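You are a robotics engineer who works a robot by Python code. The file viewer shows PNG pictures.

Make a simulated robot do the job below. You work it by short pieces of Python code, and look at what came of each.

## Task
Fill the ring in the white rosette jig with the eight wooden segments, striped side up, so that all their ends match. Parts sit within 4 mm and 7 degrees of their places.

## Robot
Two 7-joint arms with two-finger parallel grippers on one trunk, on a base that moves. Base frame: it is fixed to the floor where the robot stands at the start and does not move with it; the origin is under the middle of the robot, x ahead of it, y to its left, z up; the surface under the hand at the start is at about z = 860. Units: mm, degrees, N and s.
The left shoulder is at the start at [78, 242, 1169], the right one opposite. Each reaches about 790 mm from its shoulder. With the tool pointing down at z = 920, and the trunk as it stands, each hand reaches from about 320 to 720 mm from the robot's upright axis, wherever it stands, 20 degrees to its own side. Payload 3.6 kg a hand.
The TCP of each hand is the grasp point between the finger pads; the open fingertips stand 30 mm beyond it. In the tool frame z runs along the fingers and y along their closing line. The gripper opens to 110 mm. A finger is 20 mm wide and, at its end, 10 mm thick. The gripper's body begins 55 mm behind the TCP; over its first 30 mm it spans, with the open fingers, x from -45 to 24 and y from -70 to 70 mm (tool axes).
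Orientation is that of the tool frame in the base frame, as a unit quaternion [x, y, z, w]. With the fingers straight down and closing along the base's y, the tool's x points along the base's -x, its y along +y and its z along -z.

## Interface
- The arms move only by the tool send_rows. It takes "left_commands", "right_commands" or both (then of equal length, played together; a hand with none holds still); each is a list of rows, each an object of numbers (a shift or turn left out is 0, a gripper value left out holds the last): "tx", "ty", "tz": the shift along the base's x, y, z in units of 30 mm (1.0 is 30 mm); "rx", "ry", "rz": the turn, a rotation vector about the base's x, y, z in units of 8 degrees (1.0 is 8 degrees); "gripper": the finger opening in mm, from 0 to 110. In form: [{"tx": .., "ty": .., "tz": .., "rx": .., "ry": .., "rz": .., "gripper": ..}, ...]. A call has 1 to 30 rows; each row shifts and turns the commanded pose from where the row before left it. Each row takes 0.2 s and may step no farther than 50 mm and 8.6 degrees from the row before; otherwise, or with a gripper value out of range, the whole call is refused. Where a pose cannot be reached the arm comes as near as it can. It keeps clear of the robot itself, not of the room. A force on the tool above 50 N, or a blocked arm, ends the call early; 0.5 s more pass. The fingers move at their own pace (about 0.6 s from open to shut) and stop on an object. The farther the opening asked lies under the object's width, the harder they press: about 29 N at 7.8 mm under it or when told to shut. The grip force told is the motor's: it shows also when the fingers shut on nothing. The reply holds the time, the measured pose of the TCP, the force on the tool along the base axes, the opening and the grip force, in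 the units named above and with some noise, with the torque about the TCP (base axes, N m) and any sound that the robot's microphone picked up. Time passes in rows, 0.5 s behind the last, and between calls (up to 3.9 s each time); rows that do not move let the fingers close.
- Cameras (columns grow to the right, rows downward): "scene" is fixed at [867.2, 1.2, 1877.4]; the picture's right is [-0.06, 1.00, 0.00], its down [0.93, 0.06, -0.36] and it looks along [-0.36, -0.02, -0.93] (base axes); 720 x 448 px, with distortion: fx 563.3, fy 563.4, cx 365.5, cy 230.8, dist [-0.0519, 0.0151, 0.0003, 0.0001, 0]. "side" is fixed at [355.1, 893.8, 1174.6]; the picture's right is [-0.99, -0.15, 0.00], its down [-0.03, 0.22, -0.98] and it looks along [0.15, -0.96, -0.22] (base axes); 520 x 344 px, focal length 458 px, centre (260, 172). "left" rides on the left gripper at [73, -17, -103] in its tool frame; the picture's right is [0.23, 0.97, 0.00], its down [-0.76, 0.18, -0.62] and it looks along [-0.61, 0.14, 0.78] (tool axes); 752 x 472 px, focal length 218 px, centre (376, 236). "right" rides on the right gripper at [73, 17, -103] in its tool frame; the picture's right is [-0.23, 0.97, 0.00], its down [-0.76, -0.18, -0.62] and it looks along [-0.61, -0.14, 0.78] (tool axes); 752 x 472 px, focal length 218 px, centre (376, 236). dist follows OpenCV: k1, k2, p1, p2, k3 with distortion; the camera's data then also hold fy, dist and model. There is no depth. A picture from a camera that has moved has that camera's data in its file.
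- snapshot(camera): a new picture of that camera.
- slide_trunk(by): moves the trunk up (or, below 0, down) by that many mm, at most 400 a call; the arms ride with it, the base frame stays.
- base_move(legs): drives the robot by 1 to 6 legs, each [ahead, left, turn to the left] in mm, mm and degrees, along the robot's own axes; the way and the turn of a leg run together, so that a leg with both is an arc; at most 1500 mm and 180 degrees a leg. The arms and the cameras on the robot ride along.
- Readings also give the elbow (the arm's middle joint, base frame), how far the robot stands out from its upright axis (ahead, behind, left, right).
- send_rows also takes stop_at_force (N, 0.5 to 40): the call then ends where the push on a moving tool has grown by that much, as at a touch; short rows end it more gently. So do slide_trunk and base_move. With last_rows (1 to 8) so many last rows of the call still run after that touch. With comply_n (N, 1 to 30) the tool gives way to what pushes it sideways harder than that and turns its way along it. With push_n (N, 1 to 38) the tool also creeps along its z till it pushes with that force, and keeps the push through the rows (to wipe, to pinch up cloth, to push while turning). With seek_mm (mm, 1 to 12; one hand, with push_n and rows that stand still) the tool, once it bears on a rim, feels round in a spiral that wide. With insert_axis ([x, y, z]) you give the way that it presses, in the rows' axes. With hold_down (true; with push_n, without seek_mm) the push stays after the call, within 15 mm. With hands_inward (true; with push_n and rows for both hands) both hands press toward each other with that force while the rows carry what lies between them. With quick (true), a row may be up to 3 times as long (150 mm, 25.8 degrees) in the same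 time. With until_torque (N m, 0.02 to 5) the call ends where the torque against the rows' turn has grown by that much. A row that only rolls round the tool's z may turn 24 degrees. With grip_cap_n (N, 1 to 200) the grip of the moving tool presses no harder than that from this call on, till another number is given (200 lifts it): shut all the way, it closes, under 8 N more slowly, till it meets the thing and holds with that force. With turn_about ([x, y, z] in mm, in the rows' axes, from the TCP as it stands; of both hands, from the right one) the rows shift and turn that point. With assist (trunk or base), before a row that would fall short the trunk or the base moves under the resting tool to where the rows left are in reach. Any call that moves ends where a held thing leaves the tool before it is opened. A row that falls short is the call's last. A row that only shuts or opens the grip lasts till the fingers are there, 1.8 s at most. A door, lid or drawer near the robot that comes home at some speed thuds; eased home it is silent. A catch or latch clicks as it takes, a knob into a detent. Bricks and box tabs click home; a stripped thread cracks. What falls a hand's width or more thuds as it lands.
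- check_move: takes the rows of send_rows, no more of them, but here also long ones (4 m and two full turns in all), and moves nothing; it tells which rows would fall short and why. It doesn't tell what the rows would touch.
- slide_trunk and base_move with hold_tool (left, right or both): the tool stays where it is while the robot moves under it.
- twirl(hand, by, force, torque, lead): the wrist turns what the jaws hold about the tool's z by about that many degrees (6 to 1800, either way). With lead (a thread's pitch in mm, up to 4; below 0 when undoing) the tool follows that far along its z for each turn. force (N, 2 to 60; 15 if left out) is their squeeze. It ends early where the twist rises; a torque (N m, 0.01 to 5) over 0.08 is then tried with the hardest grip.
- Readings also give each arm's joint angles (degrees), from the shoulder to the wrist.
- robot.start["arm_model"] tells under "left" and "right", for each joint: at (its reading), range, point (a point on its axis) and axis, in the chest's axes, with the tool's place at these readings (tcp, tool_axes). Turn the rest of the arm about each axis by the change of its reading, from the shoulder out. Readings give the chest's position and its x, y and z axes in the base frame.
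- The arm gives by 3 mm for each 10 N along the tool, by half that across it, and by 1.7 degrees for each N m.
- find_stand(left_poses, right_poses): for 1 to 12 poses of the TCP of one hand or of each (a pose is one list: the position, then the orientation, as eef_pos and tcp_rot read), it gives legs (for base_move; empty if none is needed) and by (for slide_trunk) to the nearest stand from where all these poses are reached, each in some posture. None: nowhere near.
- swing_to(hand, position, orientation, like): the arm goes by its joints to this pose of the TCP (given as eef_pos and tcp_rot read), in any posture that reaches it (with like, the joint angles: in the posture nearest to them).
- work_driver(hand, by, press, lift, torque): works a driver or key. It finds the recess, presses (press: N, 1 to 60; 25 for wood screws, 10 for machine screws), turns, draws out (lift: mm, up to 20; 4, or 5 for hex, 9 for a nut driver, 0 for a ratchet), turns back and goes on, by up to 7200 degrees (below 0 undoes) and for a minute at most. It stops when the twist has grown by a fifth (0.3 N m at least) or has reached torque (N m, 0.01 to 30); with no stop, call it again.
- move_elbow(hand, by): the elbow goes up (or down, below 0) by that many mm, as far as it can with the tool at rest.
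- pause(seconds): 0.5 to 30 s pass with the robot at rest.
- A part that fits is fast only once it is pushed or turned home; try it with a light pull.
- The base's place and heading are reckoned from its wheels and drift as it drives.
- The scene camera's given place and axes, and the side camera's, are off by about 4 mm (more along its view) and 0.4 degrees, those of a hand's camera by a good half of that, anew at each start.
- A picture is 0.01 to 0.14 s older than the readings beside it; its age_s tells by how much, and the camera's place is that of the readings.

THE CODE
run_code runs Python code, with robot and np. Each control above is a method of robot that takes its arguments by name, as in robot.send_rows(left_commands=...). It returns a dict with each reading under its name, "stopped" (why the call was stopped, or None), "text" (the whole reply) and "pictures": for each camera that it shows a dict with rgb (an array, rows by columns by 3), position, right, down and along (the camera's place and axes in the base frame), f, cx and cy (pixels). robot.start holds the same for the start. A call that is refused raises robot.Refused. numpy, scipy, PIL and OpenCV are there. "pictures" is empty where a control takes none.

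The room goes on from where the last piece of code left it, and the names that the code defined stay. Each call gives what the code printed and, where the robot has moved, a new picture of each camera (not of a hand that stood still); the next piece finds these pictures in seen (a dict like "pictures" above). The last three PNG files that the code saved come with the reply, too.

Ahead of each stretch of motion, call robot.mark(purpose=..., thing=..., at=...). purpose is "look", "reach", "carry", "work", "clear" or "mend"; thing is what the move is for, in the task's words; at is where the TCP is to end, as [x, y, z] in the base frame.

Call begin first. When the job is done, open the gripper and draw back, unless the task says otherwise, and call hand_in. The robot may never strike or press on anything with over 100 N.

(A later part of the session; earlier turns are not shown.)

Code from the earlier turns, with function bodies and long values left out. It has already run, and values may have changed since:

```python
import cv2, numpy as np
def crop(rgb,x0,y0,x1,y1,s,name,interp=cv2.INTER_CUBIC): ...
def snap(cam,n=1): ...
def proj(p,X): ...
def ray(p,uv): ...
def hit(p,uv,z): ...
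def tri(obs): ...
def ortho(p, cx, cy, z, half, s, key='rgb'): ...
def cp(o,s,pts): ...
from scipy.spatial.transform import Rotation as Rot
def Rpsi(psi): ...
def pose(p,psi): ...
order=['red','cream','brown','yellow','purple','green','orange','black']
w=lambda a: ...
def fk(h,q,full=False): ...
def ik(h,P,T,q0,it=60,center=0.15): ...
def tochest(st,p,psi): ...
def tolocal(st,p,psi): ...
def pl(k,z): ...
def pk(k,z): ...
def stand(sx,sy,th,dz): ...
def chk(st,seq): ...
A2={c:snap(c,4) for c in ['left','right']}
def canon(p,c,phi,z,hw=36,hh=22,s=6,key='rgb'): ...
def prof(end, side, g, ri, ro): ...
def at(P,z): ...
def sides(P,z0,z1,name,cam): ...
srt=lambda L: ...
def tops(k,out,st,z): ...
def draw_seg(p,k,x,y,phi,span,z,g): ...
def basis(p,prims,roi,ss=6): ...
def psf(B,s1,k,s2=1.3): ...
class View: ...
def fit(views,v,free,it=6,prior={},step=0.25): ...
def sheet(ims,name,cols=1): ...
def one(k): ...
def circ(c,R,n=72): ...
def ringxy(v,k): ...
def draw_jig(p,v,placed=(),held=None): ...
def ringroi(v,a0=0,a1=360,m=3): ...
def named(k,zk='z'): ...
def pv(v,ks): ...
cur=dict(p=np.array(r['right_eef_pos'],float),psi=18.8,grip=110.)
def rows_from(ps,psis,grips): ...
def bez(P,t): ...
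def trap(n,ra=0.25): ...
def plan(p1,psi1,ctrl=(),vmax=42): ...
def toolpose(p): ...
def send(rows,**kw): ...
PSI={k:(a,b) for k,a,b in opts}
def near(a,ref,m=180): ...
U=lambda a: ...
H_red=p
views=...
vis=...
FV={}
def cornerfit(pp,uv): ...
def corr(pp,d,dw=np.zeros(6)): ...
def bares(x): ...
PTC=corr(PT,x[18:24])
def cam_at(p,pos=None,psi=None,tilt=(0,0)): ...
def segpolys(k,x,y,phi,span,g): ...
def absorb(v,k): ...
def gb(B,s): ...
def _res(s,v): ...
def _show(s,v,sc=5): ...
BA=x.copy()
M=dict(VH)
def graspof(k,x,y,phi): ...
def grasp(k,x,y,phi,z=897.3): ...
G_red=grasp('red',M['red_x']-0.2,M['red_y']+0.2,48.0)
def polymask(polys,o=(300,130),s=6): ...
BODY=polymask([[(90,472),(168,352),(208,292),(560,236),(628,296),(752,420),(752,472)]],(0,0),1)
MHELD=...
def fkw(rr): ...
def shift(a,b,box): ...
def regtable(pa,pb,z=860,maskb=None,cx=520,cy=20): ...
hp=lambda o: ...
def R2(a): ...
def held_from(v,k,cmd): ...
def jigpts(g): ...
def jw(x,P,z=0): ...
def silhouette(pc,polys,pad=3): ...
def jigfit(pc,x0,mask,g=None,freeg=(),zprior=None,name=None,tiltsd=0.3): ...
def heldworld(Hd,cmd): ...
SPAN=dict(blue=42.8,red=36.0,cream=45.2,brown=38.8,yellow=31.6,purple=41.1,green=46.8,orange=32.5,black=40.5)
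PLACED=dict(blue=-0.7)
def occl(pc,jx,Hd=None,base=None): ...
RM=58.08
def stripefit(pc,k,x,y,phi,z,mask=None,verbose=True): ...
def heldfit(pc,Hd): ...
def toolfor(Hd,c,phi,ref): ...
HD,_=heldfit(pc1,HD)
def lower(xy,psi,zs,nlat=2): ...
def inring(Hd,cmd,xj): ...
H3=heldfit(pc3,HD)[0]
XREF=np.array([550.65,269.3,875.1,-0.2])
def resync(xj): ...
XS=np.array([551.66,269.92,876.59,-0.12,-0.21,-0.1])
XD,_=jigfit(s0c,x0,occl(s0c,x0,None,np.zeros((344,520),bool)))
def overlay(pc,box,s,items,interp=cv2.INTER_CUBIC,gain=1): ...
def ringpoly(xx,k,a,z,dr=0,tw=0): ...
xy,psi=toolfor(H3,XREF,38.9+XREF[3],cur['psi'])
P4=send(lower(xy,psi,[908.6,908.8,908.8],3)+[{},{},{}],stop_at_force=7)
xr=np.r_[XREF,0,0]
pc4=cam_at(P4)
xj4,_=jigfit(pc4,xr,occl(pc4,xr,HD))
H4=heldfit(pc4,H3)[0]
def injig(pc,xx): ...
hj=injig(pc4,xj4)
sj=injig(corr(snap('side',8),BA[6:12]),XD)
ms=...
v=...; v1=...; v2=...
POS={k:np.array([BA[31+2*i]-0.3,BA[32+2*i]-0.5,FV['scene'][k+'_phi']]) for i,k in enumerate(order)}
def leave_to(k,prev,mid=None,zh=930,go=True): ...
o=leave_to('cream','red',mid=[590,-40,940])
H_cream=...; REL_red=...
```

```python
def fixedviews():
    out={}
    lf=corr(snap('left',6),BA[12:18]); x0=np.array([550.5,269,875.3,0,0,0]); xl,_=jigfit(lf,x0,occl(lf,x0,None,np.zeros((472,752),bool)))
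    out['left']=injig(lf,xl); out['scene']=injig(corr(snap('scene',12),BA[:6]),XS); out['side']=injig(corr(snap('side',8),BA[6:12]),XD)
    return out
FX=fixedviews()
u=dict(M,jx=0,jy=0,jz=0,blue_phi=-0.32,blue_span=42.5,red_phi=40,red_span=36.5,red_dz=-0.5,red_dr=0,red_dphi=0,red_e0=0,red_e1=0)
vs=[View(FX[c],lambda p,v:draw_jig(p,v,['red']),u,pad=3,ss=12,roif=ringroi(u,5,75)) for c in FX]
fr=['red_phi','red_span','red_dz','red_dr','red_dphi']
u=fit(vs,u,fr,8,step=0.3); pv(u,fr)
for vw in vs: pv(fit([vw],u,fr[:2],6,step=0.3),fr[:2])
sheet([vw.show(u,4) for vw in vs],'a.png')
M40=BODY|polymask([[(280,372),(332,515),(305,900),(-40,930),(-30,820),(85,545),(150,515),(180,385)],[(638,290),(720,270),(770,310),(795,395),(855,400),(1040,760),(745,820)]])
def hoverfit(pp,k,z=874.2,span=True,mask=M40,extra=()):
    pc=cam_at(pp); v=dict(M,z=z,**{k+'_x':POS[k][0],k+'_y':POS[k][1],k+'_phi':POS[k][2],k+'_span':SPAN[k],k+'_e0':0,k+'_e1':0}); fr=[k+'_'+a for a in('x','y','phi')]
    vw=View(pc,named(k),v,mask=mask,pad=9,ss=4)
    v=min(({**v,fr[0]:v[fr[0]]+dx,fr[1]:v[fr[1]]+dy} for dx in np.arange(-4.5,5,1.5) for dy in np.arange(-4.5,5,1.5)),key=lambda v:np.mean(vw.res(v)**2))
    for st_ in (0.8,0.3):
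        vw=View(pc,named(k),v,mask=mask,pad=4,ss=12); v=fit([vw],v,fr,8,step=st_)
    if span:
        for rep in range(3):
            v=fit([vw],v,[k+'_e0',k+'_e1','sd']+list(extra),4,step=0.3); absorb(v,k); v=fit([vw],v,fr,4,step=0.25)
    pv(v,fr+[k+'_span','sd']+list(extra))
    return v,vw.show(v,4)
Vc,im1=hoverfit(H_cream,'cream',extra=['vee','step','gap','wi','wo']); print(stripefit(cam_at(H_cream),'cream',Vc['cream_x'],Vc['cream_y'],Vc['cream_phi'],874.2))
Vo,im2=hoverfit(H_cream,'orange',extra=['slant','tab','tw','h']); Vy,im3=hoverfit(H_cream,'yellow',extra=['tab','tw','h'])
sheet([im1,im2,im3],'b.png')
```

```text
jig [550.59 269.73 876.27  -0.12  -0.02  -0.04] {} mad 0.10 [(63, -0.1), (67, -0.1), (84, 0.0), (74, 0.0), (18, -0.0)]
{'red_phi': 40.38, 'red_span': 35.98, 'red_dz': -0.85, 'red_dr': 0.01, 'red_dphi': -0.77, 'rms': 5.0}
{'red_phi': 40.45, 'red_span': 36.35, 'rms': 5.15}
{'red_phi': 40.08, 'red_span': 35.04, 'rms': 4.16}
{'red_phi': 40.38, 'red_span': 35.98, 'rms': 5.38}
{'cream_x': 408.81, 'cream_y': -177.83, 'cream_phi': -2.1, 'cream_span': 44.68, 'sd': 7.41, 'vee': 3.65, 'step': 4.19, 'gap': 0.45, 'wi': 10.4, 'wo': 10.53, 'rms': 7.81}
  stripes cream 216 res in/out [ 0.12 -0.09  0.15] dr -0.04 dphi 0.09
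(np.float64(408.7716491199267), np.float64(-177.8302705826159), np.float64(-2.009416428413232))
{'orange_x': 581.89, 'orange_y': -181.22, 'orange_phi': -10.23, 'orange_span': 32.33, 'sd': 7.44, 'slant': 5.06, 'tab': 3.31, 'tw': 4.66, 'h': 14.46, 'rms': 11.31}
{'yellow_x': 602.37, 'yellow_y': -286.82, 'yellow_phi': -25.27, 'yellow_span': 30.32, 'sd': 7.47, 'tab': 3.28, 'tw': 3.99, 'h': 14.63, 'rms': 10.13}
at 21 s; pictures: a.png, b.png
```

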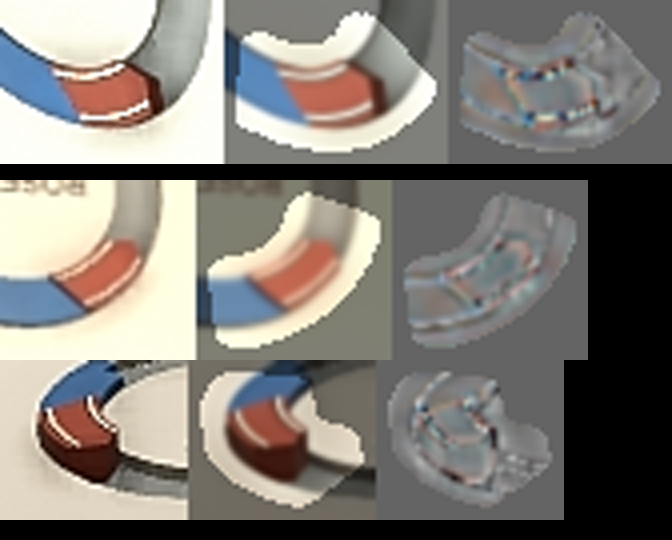

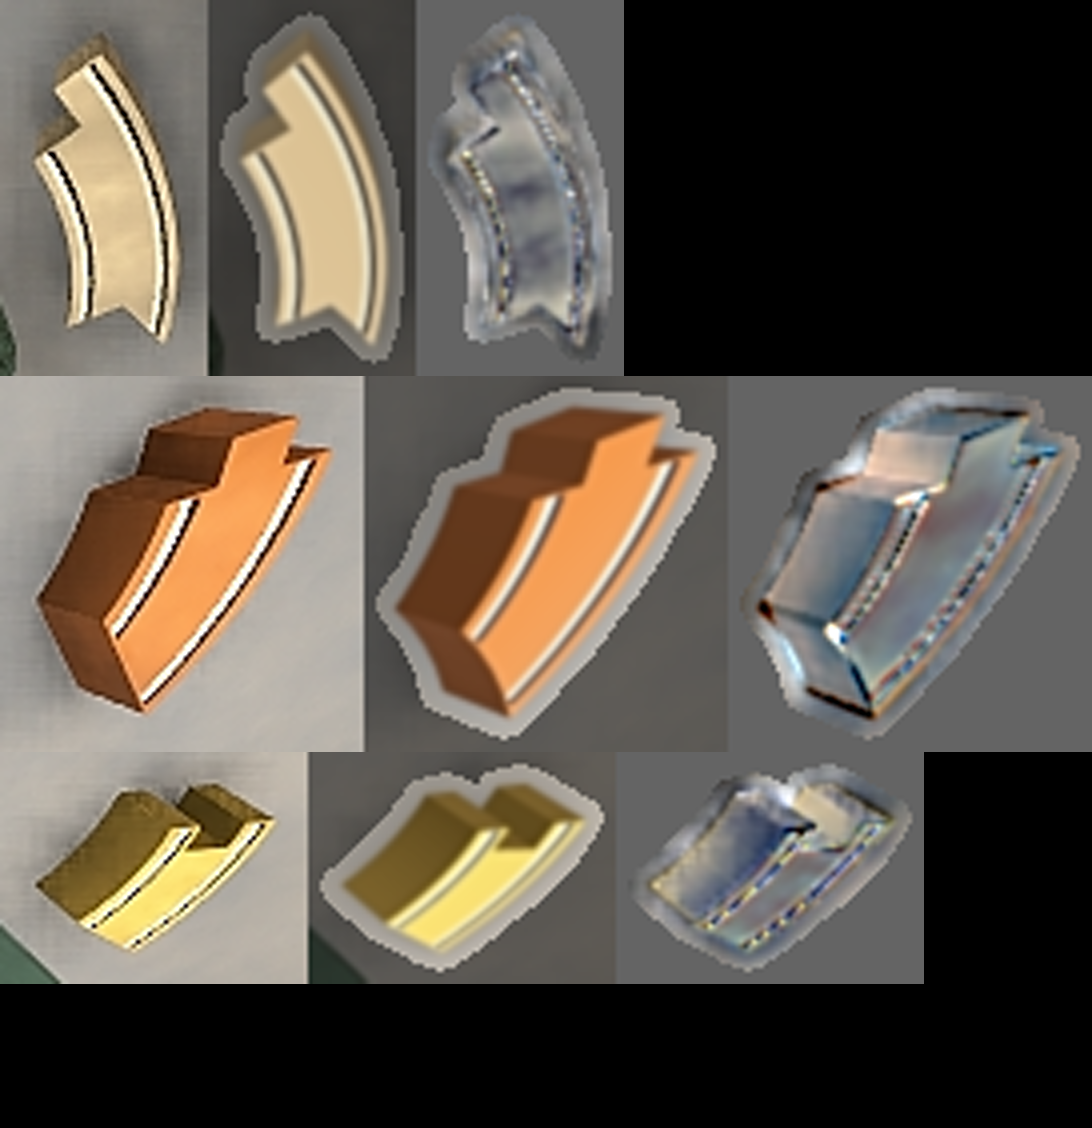

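```python
def prof(end,side,g,ri,ro):
    t,s=end; rm=g['rm']
    if t=='flat': o=[(ri,0),(ro,0)]
    else:
        A=g[t]*s
        if t=='slant': o=[(r,A*(r-rm)/10) for r in (ri,ro)]
        elif t=='vee': o=[(r,A*(1-2*abs(r-rm)/10)) for r in (ri,rm,ro)]
        elif t=='step':
            m=rm+g['gap']*s*side; o=[(ri,-A),(m-1e-3,-A),(m+1e-3,A),(ro,A)]
        else:
            w_=g['tw']-g['gap']*s*side; o=[(ri,-A),(rm-w_-1e-3,-A),(rm-w_,A),(rm+w_,A),(rm+w_+1e-3,-A),(ro,-A)]
    o=np.array(o,float); th=np.arcsin(o[:,1]/o[:,0]) if CART else o[:,1]/rm
    if t in('slant','vee'):
        P=o[:,:1]*np.c_[np.cos(th),np.sin(th)]; tt=np.linspace(0,len(P)-1,5); P=np.c_[np.interp(tt,range(len(P)),P[:,0]),np.interp(tt,range(len(P)),P[:,1])]
        return np.c_[np.hypot(*P.T),np.arctan2(P[:,1],P[:,0])*rm]
    return np.c_[o[:,0],th*rm]
M.update(sd=7.49,h=14.5,gap=0.4,tw=4.3,wi=10.6,wo=10.6); POS['red']=np.array([554.3,36.4,48])
for CART in (False,True):
    print('CART',CART); ims=[]
    for pp,k,z,ex in [(H_red,'red',874.5,['vee','slant']),(H_red,'green',874.5,['vee','slant']),(G_red,'green',874.1,['vee','slant']),(H_cream,'cream',872.7,['vee','step']),(H_cream,'orange',873.2,['slant','tab','tw']),(H_cream,'yellow',873.5,['tab','tw'])]:
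        ims.append(hoverfit(pp,k,z,extra=ex)[1])
sheet(ims[:1]+ims[2:5],'a.png')
```

```text
CART False
{'red_x': 554.52, 'red_y': 36.26, 'red_phi': 47.83, 'red_span': 36.89, 'sd': 7.47, 'vee': 3.41, 'slant': 5.75, 'rms': 6.36}
{'green_x': 459.06, 'green_y': 7.4, 'green_phi': -135.56, 'green_span': 47.17, 'sd': 7.5, 'vee': 3.71, 'slant': 5.51, 'rms': 7.1}
{'green_x': 459.89, 'green_y': 6.07, 'green_phi': -135.63, 'green_span': 47.08, 'sd': 7.48, 'vee': 3.7, 'slant': 5.46, 'rms': 7.42}
{'cream_x': 408.69, 'cream_y': -178.49, 'cream_phi': -2.05, 'cream_span': 45.11, 'sd': 7.47, 'vee': 3.61, 'step': 4.16, 'rms': 7.71}
{'orange_x': 582.97, 'orange_y': -181.26, 'orange_phi': -9.72, 'orange_span': 31.71, 'sd': 7.48, 'slant': 5.66, 'tab': 3.32, 'tw': 4.43, 'rms': 10.02}
{'yellow_x': 603.1, 'yellow_y': -287.57, 'yellow_phi': -25.3, 'yellow_span': 30.4, 'sd': 7.46, 'tab': 3.35, 'tw': 4.29, 'rms': 10.33}
CART True
{'red_x': 554.14, 'red_y': 36.57, 'red_phi': 48.29, 'red_span': 35.68, 'sd': 7.47, 'vee': 3.6, 'slant': 5.46, 'rms': 5.7}
{'green_x': 458.65, 'green_y': 7.82, 'green_phi': -136.16, 'green_span': 46.26, 'sd': 7.51, 'vee': 3.51, 'slant': 5.29, 'rms': 6.9}
{'green_x': 459.46, 'green_y': 6.51, 'green_phi': -136.29, 'green_span': 46.21, 'sd': 7.47, 'vee': 3.52, 'slant': 5.21, 'rms': 7.29}
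{'cream_x': 408.69, 'cream_y': -178.3, 'cream_phi': -1.92, 'cream_span': 45.46, 'sd': 7.47, 'vee': 3.62, 'step': 4.19, 'rms': 7.64}
{'orange_x': 582.85, 'orange_y': -181.82, 'orange_phi': -10.59, 'orange_span': 32.67, 'sd': 7.49, 'slant': 5.37, 'tab': 3.45, 'tw': 4.51, 'rms': 9.26}
{'yellow_x': 603.14, 'yellow_y': -287.52, 'yellow_phi': -24.94, 'yellow_span': 30.62, 'sd': 7.49, 'tab': 3.45, 'tw': 4.34, 'rms': 10.09}
at 21 s; pictures: a.png
```

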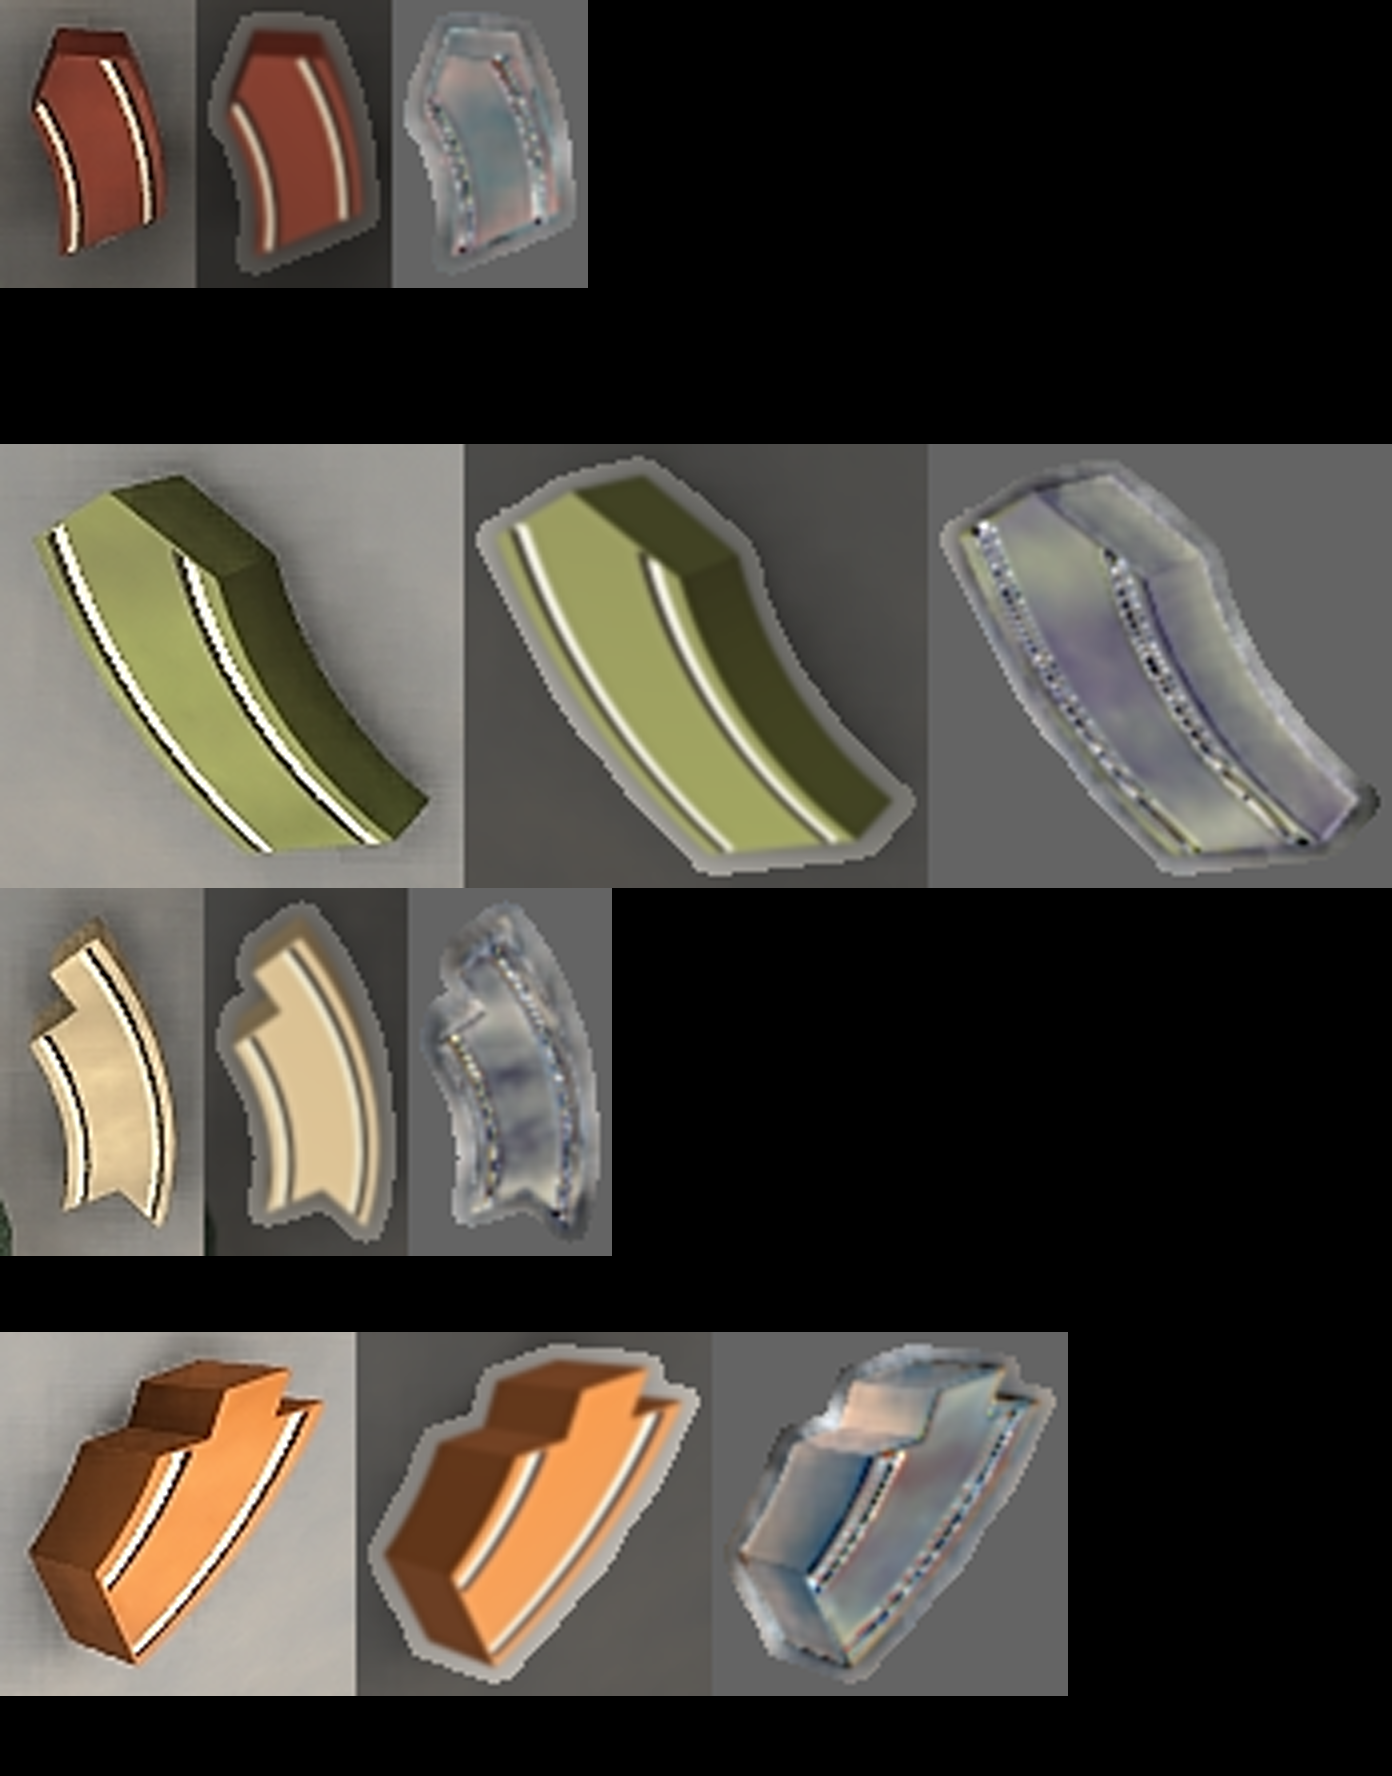

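```python
M.update(vee=3.55,slant=5.35,step=4.15,tab=3.45,tw=4.42,dep=5.1)
SPAN.update(red=35.7,green=46.25,cream=45.45,orange=32.65,yellow=30.6)
cv_={nm:corr(pp,{'s':BA[:6] if nm=='scene' else BA[6:12],'L':BA[12:18],'R':BA[18:24]}[nm[0]]) for nm,pp in views.items()}
for i,k in enumerate(order):
    o={}
    for nm in ['scene','L0','L1','R0','R1','R2']:
        if k not in vis[nm] and not(k=='black' and nm=='R1'): continue
        v=dict(M,z=873.8,**{k+'_x':BA[31+2*i]-1.8*(nm=='R2'),k+'_y':BA[32+2*i]+1.2*(nm=='R2'),k+'_phi':FV['scene'][k+'_phi'],k+'_span':SPAN[k],k+'_e0':0,k+'_e1':0})
        for st_ in (0.8,0.4):
            vw=View(cv_[nm],named(k),v,pad=3,ss=14); v=fit([vw],v,[k+'_'+a for a in('x','y','phi','span')],6,step=st_)
        o[nm]=round(float(v[k+'_span']),1)
    print(k,SPAN[k],o,round(np.mean(list(o.values())),2))
JV={}
for nm in ['scene','L0','L1','R0','R1','R2','side']:
    pp=cv_[nm]; x0=np.array([551.4,270.2,875.3,0,0,0]); xx,_=jigfit(pp,x0,occl(pp,x0,None,np.zeros(pp['rgb'].shape[:2],bool))); JV[nm]=injig(pp,xx)
pp=corr(A2['left'],BA[12:18]); xx,_=jigfit(pp,x0,occl(pp,x0,None,np.zeros((472,752),bool))); JV['L2']=injig(pp,xx)
u=dict(M,jx=0,jy=0,jz=0,blue_phi=0,blue_span=43.4,blue_e0=0,blue_e1=0)
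vs=[View(pp,draw_jig,u,pad=3,ss=12,roif=ringroi(u,-35,35)) for pp in JV.values()]; fr=['blue_phi','blue_span','bh','slant','step','bwi','bwo']; u=fit(vs,u,fr,8,step=0.4); pv(u,fr); UB=u
u=dict(M,jx=0,jy=0,jz=0,blue_phi=UB['blue_phi'],blue_span=UB['blue_span'],bh=UB['bh'],red_phi=40.5,red_span=35.7,red_dz=0,red_dr=0,red_dphi=0,red_e0=0,red_e1=0)
pr_=cam_at(REL_red); xr_,_=jigfit(pr_,xr,occl(pr_,xr,None,M40))
vs=[View(FX[c],lambda p,v:draw_jig(p,v,['red']),u,pad=3,ss=12,roif=ringroi(u,5,75)) for c in FX]+[View(injig(pr_,xr_),lambda p,v:draw_jig(p,v,['red']),u,mask=M40,pad=1,ss=8,roif=ringroi(u,10,70,0))]
fr=['red_phi','red_dz','red_dr','red_dphi']; u=fit(vs,u,fr,8,step=0.3); pv(u,fr); UR=u
sheet([vs[-1].show(u,4)],'a.png')
```

```text
red 35.7 {'scene': 35.8, 'L0': 35.6, 'L1': 35.6, 'R2': 35.6} 35.65
cream 45.45 {'scene': 44.9, 'R0': 45.7, 'R1': 45.8, 'R2': 45.6} 45.5
brown 38.8 {'scene': 37.4, 'L1': 35.7, 'R2': 36.3} 36.47
yellow 30.6 {'scene': 31.3, 'L0': 30.6, 'L1': 30.5, 'R0': 30.8, 'R1': 30.7, 'R2': 30.6} 30.75
purple 41.1 {'scene': 40.1, 'L0': 40.2, 'L1': 39.7, 'R1': 39.1, 'R2': 39.9} 39.8
green 46.25 {'scene': 46.0, 'L0': 46.2, 'L1': 45.9, 'R0': 46.2, 'R1': 46.3, 'R2': 45.6} 46.03
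orange 32.65 {'scene': 32.3, 'L0': 32.4, 'L1': 32.5, 'R0': 32.7, 'R1': 32.5, 'R2': 32.6} 32.5
black 40.5 {'scene': 40.0, 'R1': 39.6} 39.8
jig [551.86 269.81 877.14  -0.13  -0.28  -0.16] {} mad 0.10 [(169, -0.1), (173, -0.0), (84, -0.0), (84, 0.0), (84, 0.0), (84, -0.1)]
jig [551.82 269.95 875.61  -0.29  -0.04   0.22] {} mad 0.10 [(171, -0.1), (174, -0.0), (84, 0.0), (84, 0.0), (84, 0.0), (84, -0.0)]
jig [552.12 269.4  875.77  -0.28  -0.11   0.3 ] {} mad 0.10 [(169, -0.1), (170, -0.1), (84, -0.0), (84, -0.0), (84, 0.0), (84, 0.0)]
jig [552.62 271.64 874.91  -0.3    0.14   0.09] {} mad 0.10 [(169, -0.2), (164, -0.1), (84, -0.1), (82, -0.0), (83, 0.01), (84, -0.1)]
jig [552.24 271.49 876.08  -0.31   0.06   0.05] {} mad 0.10 [(165, -0.2), (162, -0.1), (84, -0.0), (84, -0.0), (84, -0.1), (84, -0.0)]
jig [549.3  270.42 875.48  -0.16  -0.04   0.49] {} mad 0.10 [(168, -0.1), (172, -0.0), (79, 0.0), (72, 0.0), (84, 0.0), (84, -0.2)]
jig [552.21 269.29 875.54  -0.33  -0.13   0.03] {} mad 0.10 [(162, -0.1), (176, -0.1), (84, -0.0), (84, -0.01), (84, -0.0), (84, -0.1)]
jig [550.7  267.49 876.35  -0.21  -0.19  -0.05] {} mad 0.10 [(63, -0.01), (74, -0.09), (84, 0.0), (74, 0.0), (18, 0.0)]
{'blue_phi': -0.11, 'blue_span': 43.41, 'bh': 4.78, 'slant': 5.53, 'step': 3.96, 'bwi': 10.54, 'bwo': 10.16, 'rms': 4.05}
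jig [550.11 270.2  874.52  -0.22   0.12  -0.41] {} mad 0.10 [(146, -0.1), (146, -0.0), (25, 0.01), (47, -0.1), (67, -0.0), (25, 0.0)]
{'red_phi': 40.7, 'red_dz': -0.02, 'red_dr': 0.0, 'red_dphi': -0.79, 'rms': 4.57}
at 21 s; pictures: a.png
```

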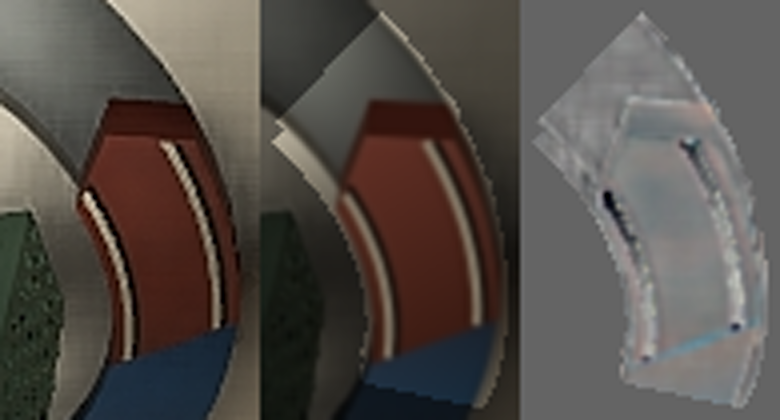

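```python
SPAN.update(brown=36.2,purple=39.9,black=39.8,blue=43.4); PLACED.update(blue=-0.11,red=40.7); M.update(bh=4.8,bwi=10.55,bwo=10.3)
def nominal():
    g=(360-sum(SPAN.values()))/9; a=PLACED['blue']+SPAN['blue']/2; o={}
    for k in order: o[k]=round(a+g+SPAN[k]/2,2); a+=g+SPAN[k]
    return round(g,2),o
print(nominal())
G_cream=grasp('cream',408.7,-178.2,-1.9,z=896)
pg=cam_at(G_cream); HD=dict(k='cream',d=np.array([0,0.4]),dphi=90,dz=-23)
HD,im=heldfit(pg,HD); print(HD)
POS['orange']=np.array([582.9,-181.5,-10.5]); POS['yellow']=np.array([603.2,-287.3,-25])
hoverfit(G_cream,'orange',873);
crop(G_cream['rgb'],300,130,470,260,6,'a.png',cv2.INTER_LANCZOS4); sheet([im],'b.png')
```

```text
(1.12, {'red': 40.56, 'cream': 82.25, 'brown': 124.19, 'yellow': 158.71, 'purple': 195.07, 'green': 239.26, 'orange': 279.83, 'black': 317.17})
stopped None | cmd [ 408.25 -178.19  896.  ] -91.9 | read [407.6, -177.6, 895.8] | cam [ 408.3  -175.48  897.16] -91.99 [0.32 0.18]
  F [0.5, 0.5, 0.7] T [-0.01, -0.02, -0.03] gap 21.5 gf 23.8 q [68.3, 106.7, -118.4, 131.2, -140.1, 54.4, -47.0] chest [144.0, 203.8, 1281.0] {'left_mean force': [-0.03, -0.02, -0.25], 'right_mean force': [0.5, -0.33, 1.12], "right joints allow a turn about the tool's z of": [270.0, -140.0]}
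  stripes cream 215 res in/out [ 0.03 -0.02  0.06] dr -0.05 dphi 0.15
{'k': 'cream', 'd': array([-0.62,  0.37]), 'dphi': np.float64(90.61355219932616), 'dz': np.float64(-23.0)}
{'orange_x': 584.6, 'orange_y': -180.99, 'orange_phi': -10.35, 'orange_span': 32.98, 'sd': 7.55, 'rms': 10.73}
at 23 s; pictures: scene, right, side, a.png, b.png
```

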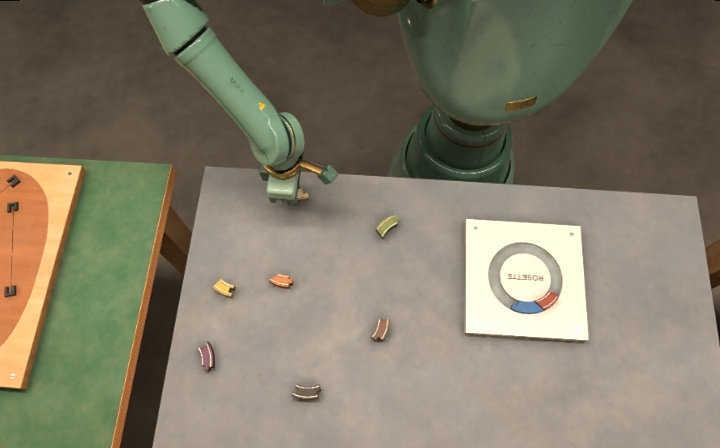

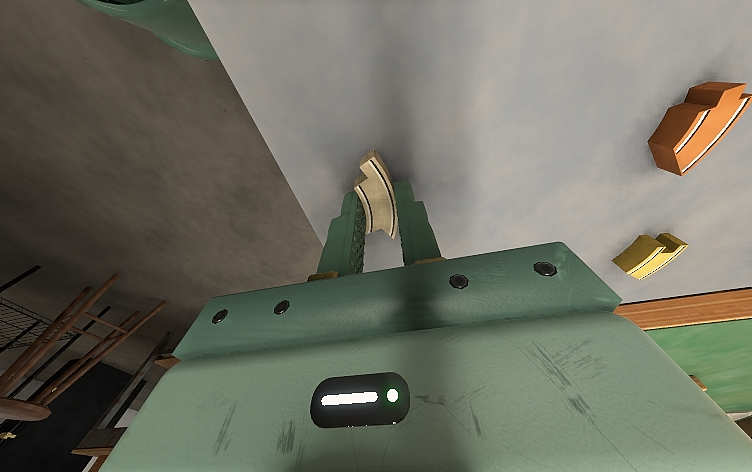

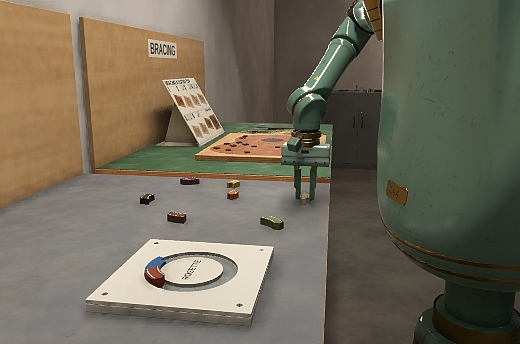

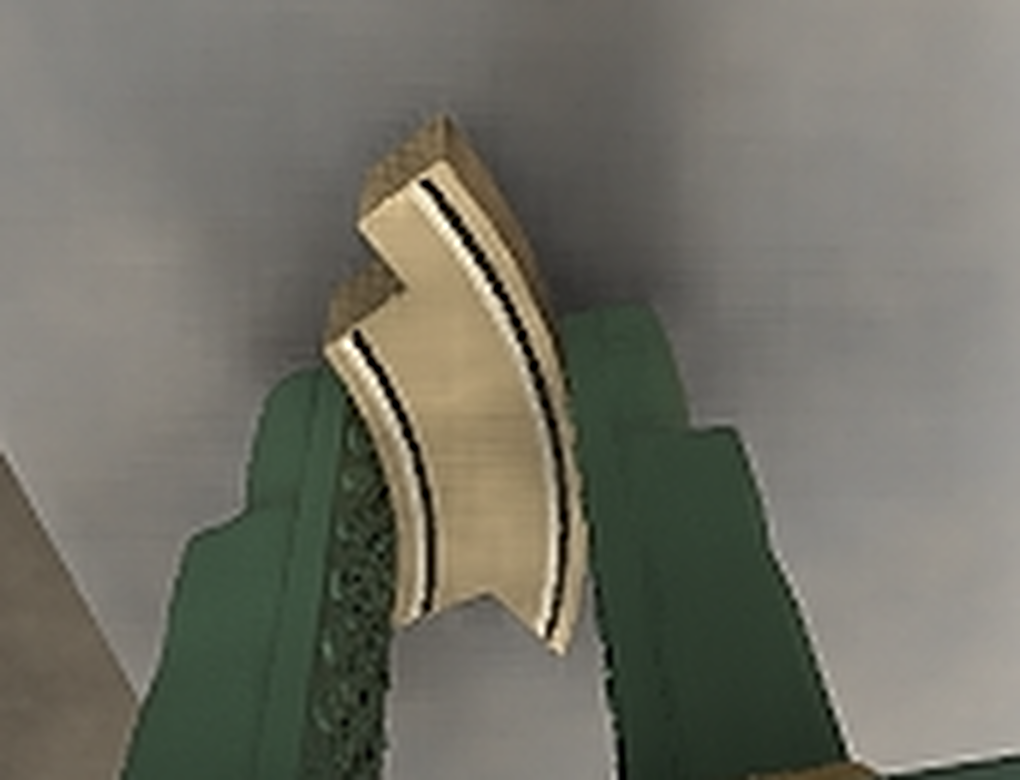

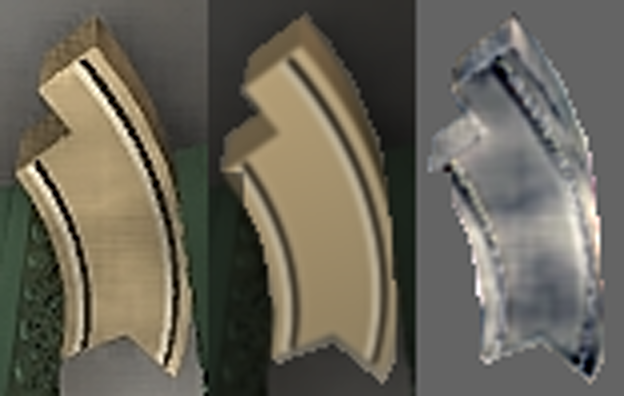

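```python
def carry(Hd,ang,mid=None,ref=None,up=980):
    k=Hd['k']; xy,psi=toolfor(Hd,XREF,ang+XREF[3],PSI[k][1] if ref is None else ref); z=888.2+14.5-Hd['dz']
    ps,psis=plan([*xy,z],psi,ctrl=[[*cur['p'][:2],up]]+([mid] if mid is not None else [])+[[*xy,965]],vmax=40)
    rows=rows_from(ps,psis,None)+[{}]; t=robot.check_move(right_commands=rows)['text']; print(len(rows),np.round(ps[:5]-ps[0]).tolist(),t)
    if not t.startswith('every'): return None
    robot.mark(purpose='carry',thing=k+' wooden segment',at=[float(xy[0]),float(xy[1]),float(884.5-Hd['dz'])])
    return send(rows)
def measure(pp,Hd):
    pc=cam_at(pp); xj,_=jigfit(pc,xr,occl(pc,xr,Hd)); Hn,im=heldfit(pc,Hd); print(Hn,inring(Hn,pp['cmd'],xj)); return pc,xj,Hn
def fingers(pp,xj,gap,m=0.8):
    T=Rpsi(pp['cmd']['psi']).as_matrix(); Rj=Rot.from_euler('zyx',[xj[3],xj[5],xj[4]],degrees=True).as_matrix(); out=[]
    for s in(-1,1):
        for z0,z1,th in((-55,8,16),(8,30+m,10)):
            B=np.array([[a,s*b,c] for a in(-10-m,10+m) for b in(gap/2-0.3,gap/2+th+m) for c in(z0,z1)]); out.append((B@T.T+pp['cmd']['p']-xj[:3])@Rj)
    return out
def held3d(pp,pc,xj,Hd):
    k=Hd['k']; hj=injig(pc,xj); sj=injig(corr(snap('side',6),BA[6:12]),XD); ir=inring(Hd,pp['cmd'],xj)
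    c=(RM+ir['dr'])*U(ir['ang']); v=dict(M,z=ir['top'],**{k+'_x':c[0],k+'_y':c[1],k+'_phi':ir['ang']+ir['twist'],k+'_span':SPAN[k],k+'_e0':0,k+'_e1':0})
    o={}
    for dz in(-1.5,-1,-.5,0,.5,1,1.5):
        P=hit(hj,proj(hj,[*c,ir['top']]),ir['top']+dz); u={**v,k+'_x':P[0],k+'_y':P[1],'z':P[2]}
        if dz==-1.5:
            ms=np.zeros((344,520),np.uint8); F=fingers(pp,xj,21.5); nearf=np.argmin([np.linalg.norm(F[i].mean(0)-sj['position']) for i in(1,3)])
            for B in F[2*nearf:2*nearf+2]: cv2.fillConvexPoly(ms,cv2.convexHull(np.round(proj(sj,B)).astype(np.int32)),1)
            v1=View(hj,named(k),v,mask=MHELD,pad=2,ss=12); v2=View(sj,named(k),v,mask=ms>0,pad=0,ss=14)
        o[dz]=(round(float(np.sqrt(np.mean(v1.res(u)**2))),2),round(float(np.sqrt(np.mean(v2.res(u)**2))),2))
    print('height scan (hand, side)',o)
    uv=proj(sj,[*c,ir['top']-7]); box=tuple(int(a) for a in(uv[0]-36,uv[1]-26,uv[0]+36,uv[1]+26))
    return overlay(sj,box,12,[(at(segpolys(k,*c,v[k+'_phi'],SPAN[k],v)[0],ir['top']-h),col) for h,col in((0,(0,255,0)),(14.5,(255,255,0)))],gain=1.4)
P1=carry(HD,82.5,mid=[590,-40,945],up=965)
if P1:
    pc1,xj,HD=measure(P1,HD)
    crop(P1['rgb'],180,70,500,280,4,'a.png',cv2.INTER_LANCZOS4); sheet([held3d(P1,pc1,xj,HD)],'b.png')
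```

```text
20 [[0.0, 0.0, 0.0], [0.0, 0.0, 4.0], [4.0, 3.0, 16.0], [16.0, 15.0, 28.0], [33.0, 36.0, 38.0]] every row is in reach
stopped None | cmd [558.99 326.4  925.7 ] -8.31 | read [558.8, 328.6, 927.0] | cam [557.54 329.31 926.38] -8.38 [-0.16  0.16]
  F [0.1, -0.5, -0.4] T [0.0, 0.01, 0.03] gap 21.5 gf 23.1 q [81.3, 10.2, -102.0, 79.7, -126.3, 88.1, -106.4] chest [144.4, 204.1, 1280.2] {"right joints allow a turn about the tool's z of": [300.0, -70.0]}
jig [551.34 269.86 874.49  -0.11   0.18  -0.07] {} mad 0.10 [(147, -0.0), (155, -0.1), (66, -0.0), (45, 0.1), (67, 0.0)]
  stripes cream 215 res in/out [ 0.04 -0.03  0.07] dr 0.09 dphi 1.04
{'k': 'cream', 'd': array([-0.64,  0.35]), 'dphi': np.float64(90.8136018792232), 'dz': np.float64(-23.0)} {'dr': np.float64(-0.67), 'ang': np.float64(83.03), 'twist': np.float64(-0.43), 'top': np.float64(28.02)}
height scan (hand, side) {-1.5: (24.92, 13.62), -1: (24.63, 13.58), -0.5: (24.49, 11.88), 0: (24.36, 11.3), 0.5: (24.3, 11.71), 1: (24.32, 11.65), 1.5: (24.31, 12.39)}
at 28 s; pictures: scene, right, side, a.png, b.png
```

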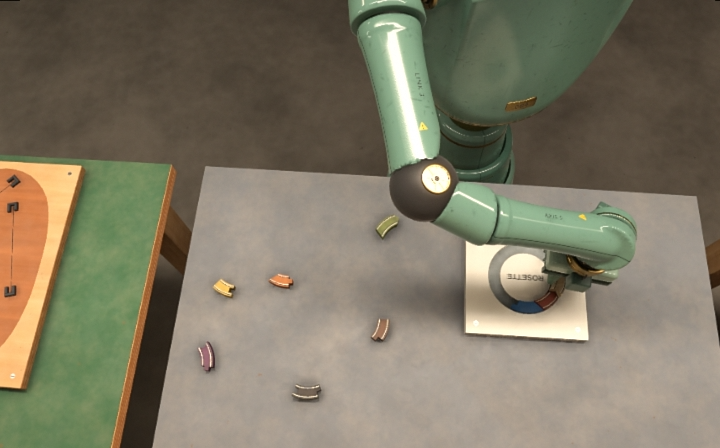

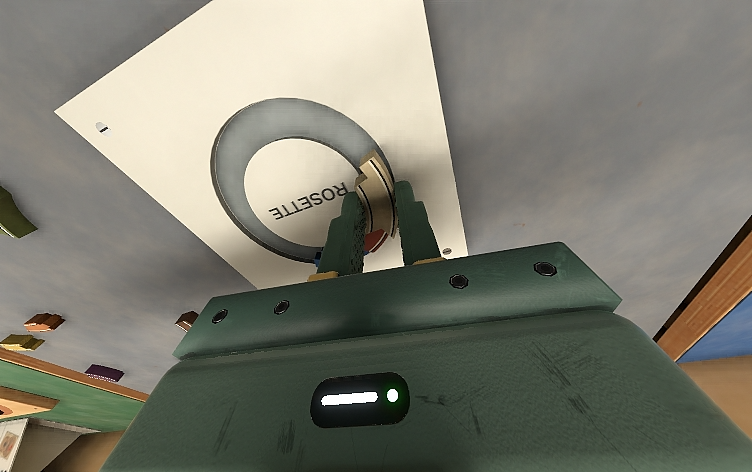

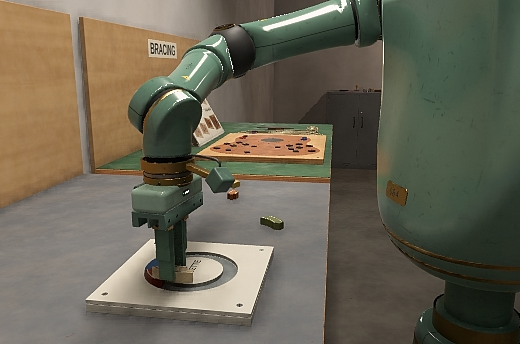

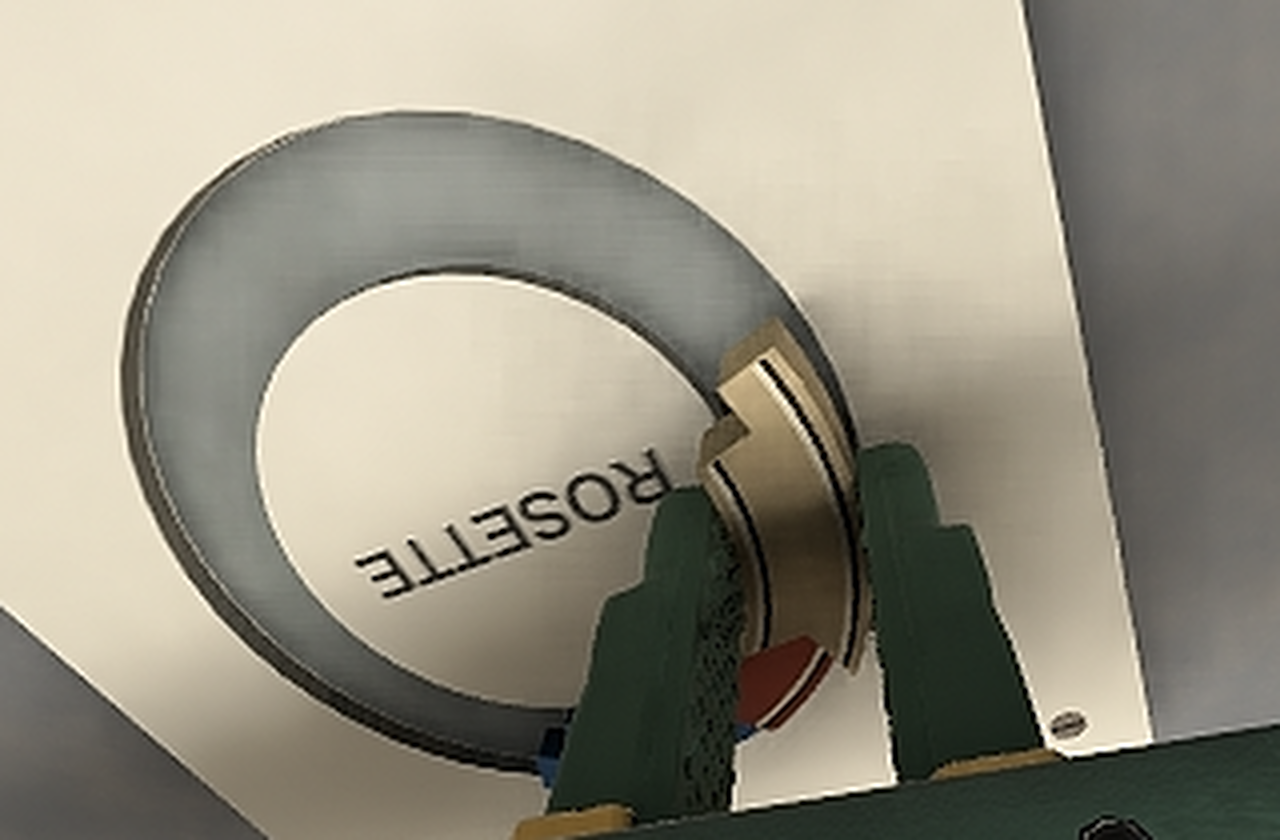

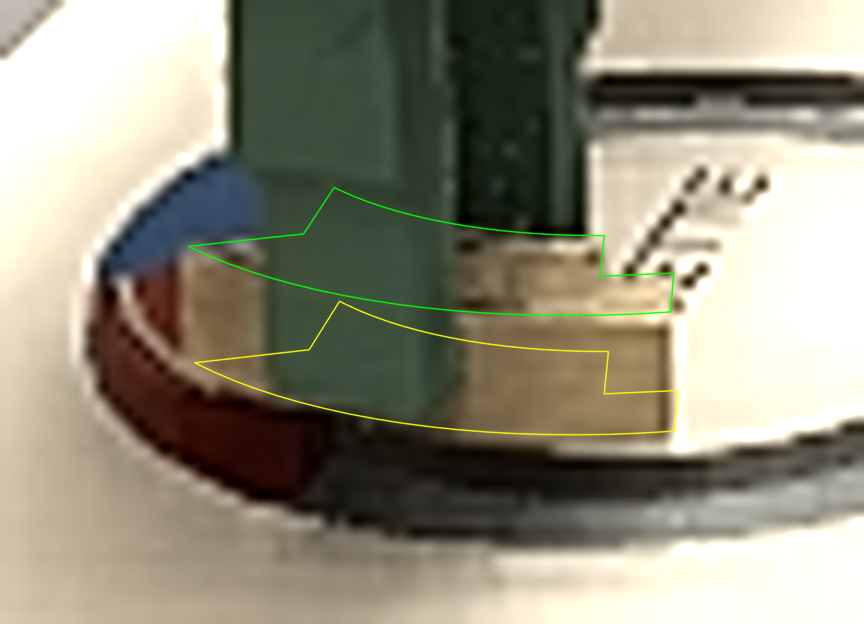

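```python
M.update(h=14.9,dep=5.5)
def setdz(Hd,dz):
    c=np.array([-PTC['position'][0],PTC['position'][1]]); h=-PTC['position'][2]
    return dict(Hd,d=c+(Hd['d']-c)*(h-dz)/(h-Hd['dz']),dz=dz)
def measure(pp,Hd):
    pc=cam_at(pp); xj,_=jigfit(pc,xr,occl(pc,xr,Hd)); k=Hd['k']; hw_=heldworld(Hd,pp['cmd']); o=stripefit(pc,k,*hw_)
    Hn=held_from({k+'_x':o[0],k+'_y':o[1],k+'_phi':o[2],'z':hw_[3]},k,pp['cmd']); print(Hn,{a:float(b) for a,b in inring(Hn,pp['cmd'],xj).items()}); return pc,xj,Hn
def insert(pp,xj,Hd,a_in,a_end,force=5,above=0.4):
    top=inring(Hd,pp['cmd'],xj)['top']; z0=cur['p'][2]-top
    tops_=[top-0.4,top-1.6,24.2,22.3,20,17.7,15.8,14.2,12.7,11.4,10.4,9.4+above]
    angs=[a_in]*9+[(a_in+a_end)/2,a_end,a_end]
    ps=[cur['p']];psis=[cur['psi']]
    for t,a in zip(tops_,angs):
        xy,psi=toolfor(Hd,xj,a+xj[3],cur['psi']); ps.append(np.r_[xy,z0+t]); psis.append(psi)
    return send(rows_from(np.array(ps),psis,None),stop_at_force=force)
HD=setdz(HD,-23.6); print(inring(HD,P1['cmd'],xj))
P2=insert(P1,xj,HD,82.5,81.8)
pc2,xj2,H2=measure(P2,HD)
crop(P2['rgb'],320,140,440,280,7,'a.png',cv2.INTER_LANCZOS4); sheet([held3d(P2,pc2,xj2,H2)],'b.png')
```

```text
{'dr': np.float64(-0.75), 'ang': np.float64(82.7), 'twist': np.float64(-0.09), 'top': np.float64(27.42)}
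stopped stopped in row 6 (right hand): the force on the tool changed by as much as was asked; the commanded pose now lies on the row's line, as far along as the tool got | cmd [559.98 327.01 908.08] -9.12 | read [559.1, 328.4, 920.8] | cam [558.11 328.9  922.89] -8.43 [-0.25  0.11]
  F [-0.3, -0.3, 0.3] T [0.03, -0.02, -0.03] gap 21.5 gf 22.9 q [80.8, 10.0, -102.2, 79.1, -126.3, 87.6, -106.5] chest [142.9, 203.7, 1280.8] {"right joints allow a turn about the tool's z of": [300.0, -70.0], 'stopped in row 6 (right hand)': "the force on the tool changed by as much as was asked; the commanded pose now lies on the row's line, as far along as the tool got"}
jig [550.89 271.52 870.02  -3.37  -5.61  -7.98] {} mad 0.21 [(61, -0.6), (96, -0.09), (61, 0.0), (4, -0.68)]
  stripes cream 215 res in/out [0.   0.   0.06] dr 0.03 dphi 0.16
{'k': 'cream', 'd': array([-0.3 ,  0.31]), 'dphi': np.float64(90.97700456672993), 'dz': np.float64(-23.600000000000023)} {'dr': -1.54, 'ang': 84.36, 'twist': 0.86, 'top': 18.82}
height scan (hand, side) {-1.5: (29.87, 20.95), -1: (29.96, 20.76), -0.5: (30.01, 20.53), 0: (30.07, 20.24), 0.5: (30.14, 19.84), 1: (30.18, 18.96), 1.5: (30.23, 18.32)}
at 29 s; pictures: scene, right, side, a.png, b.png
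```

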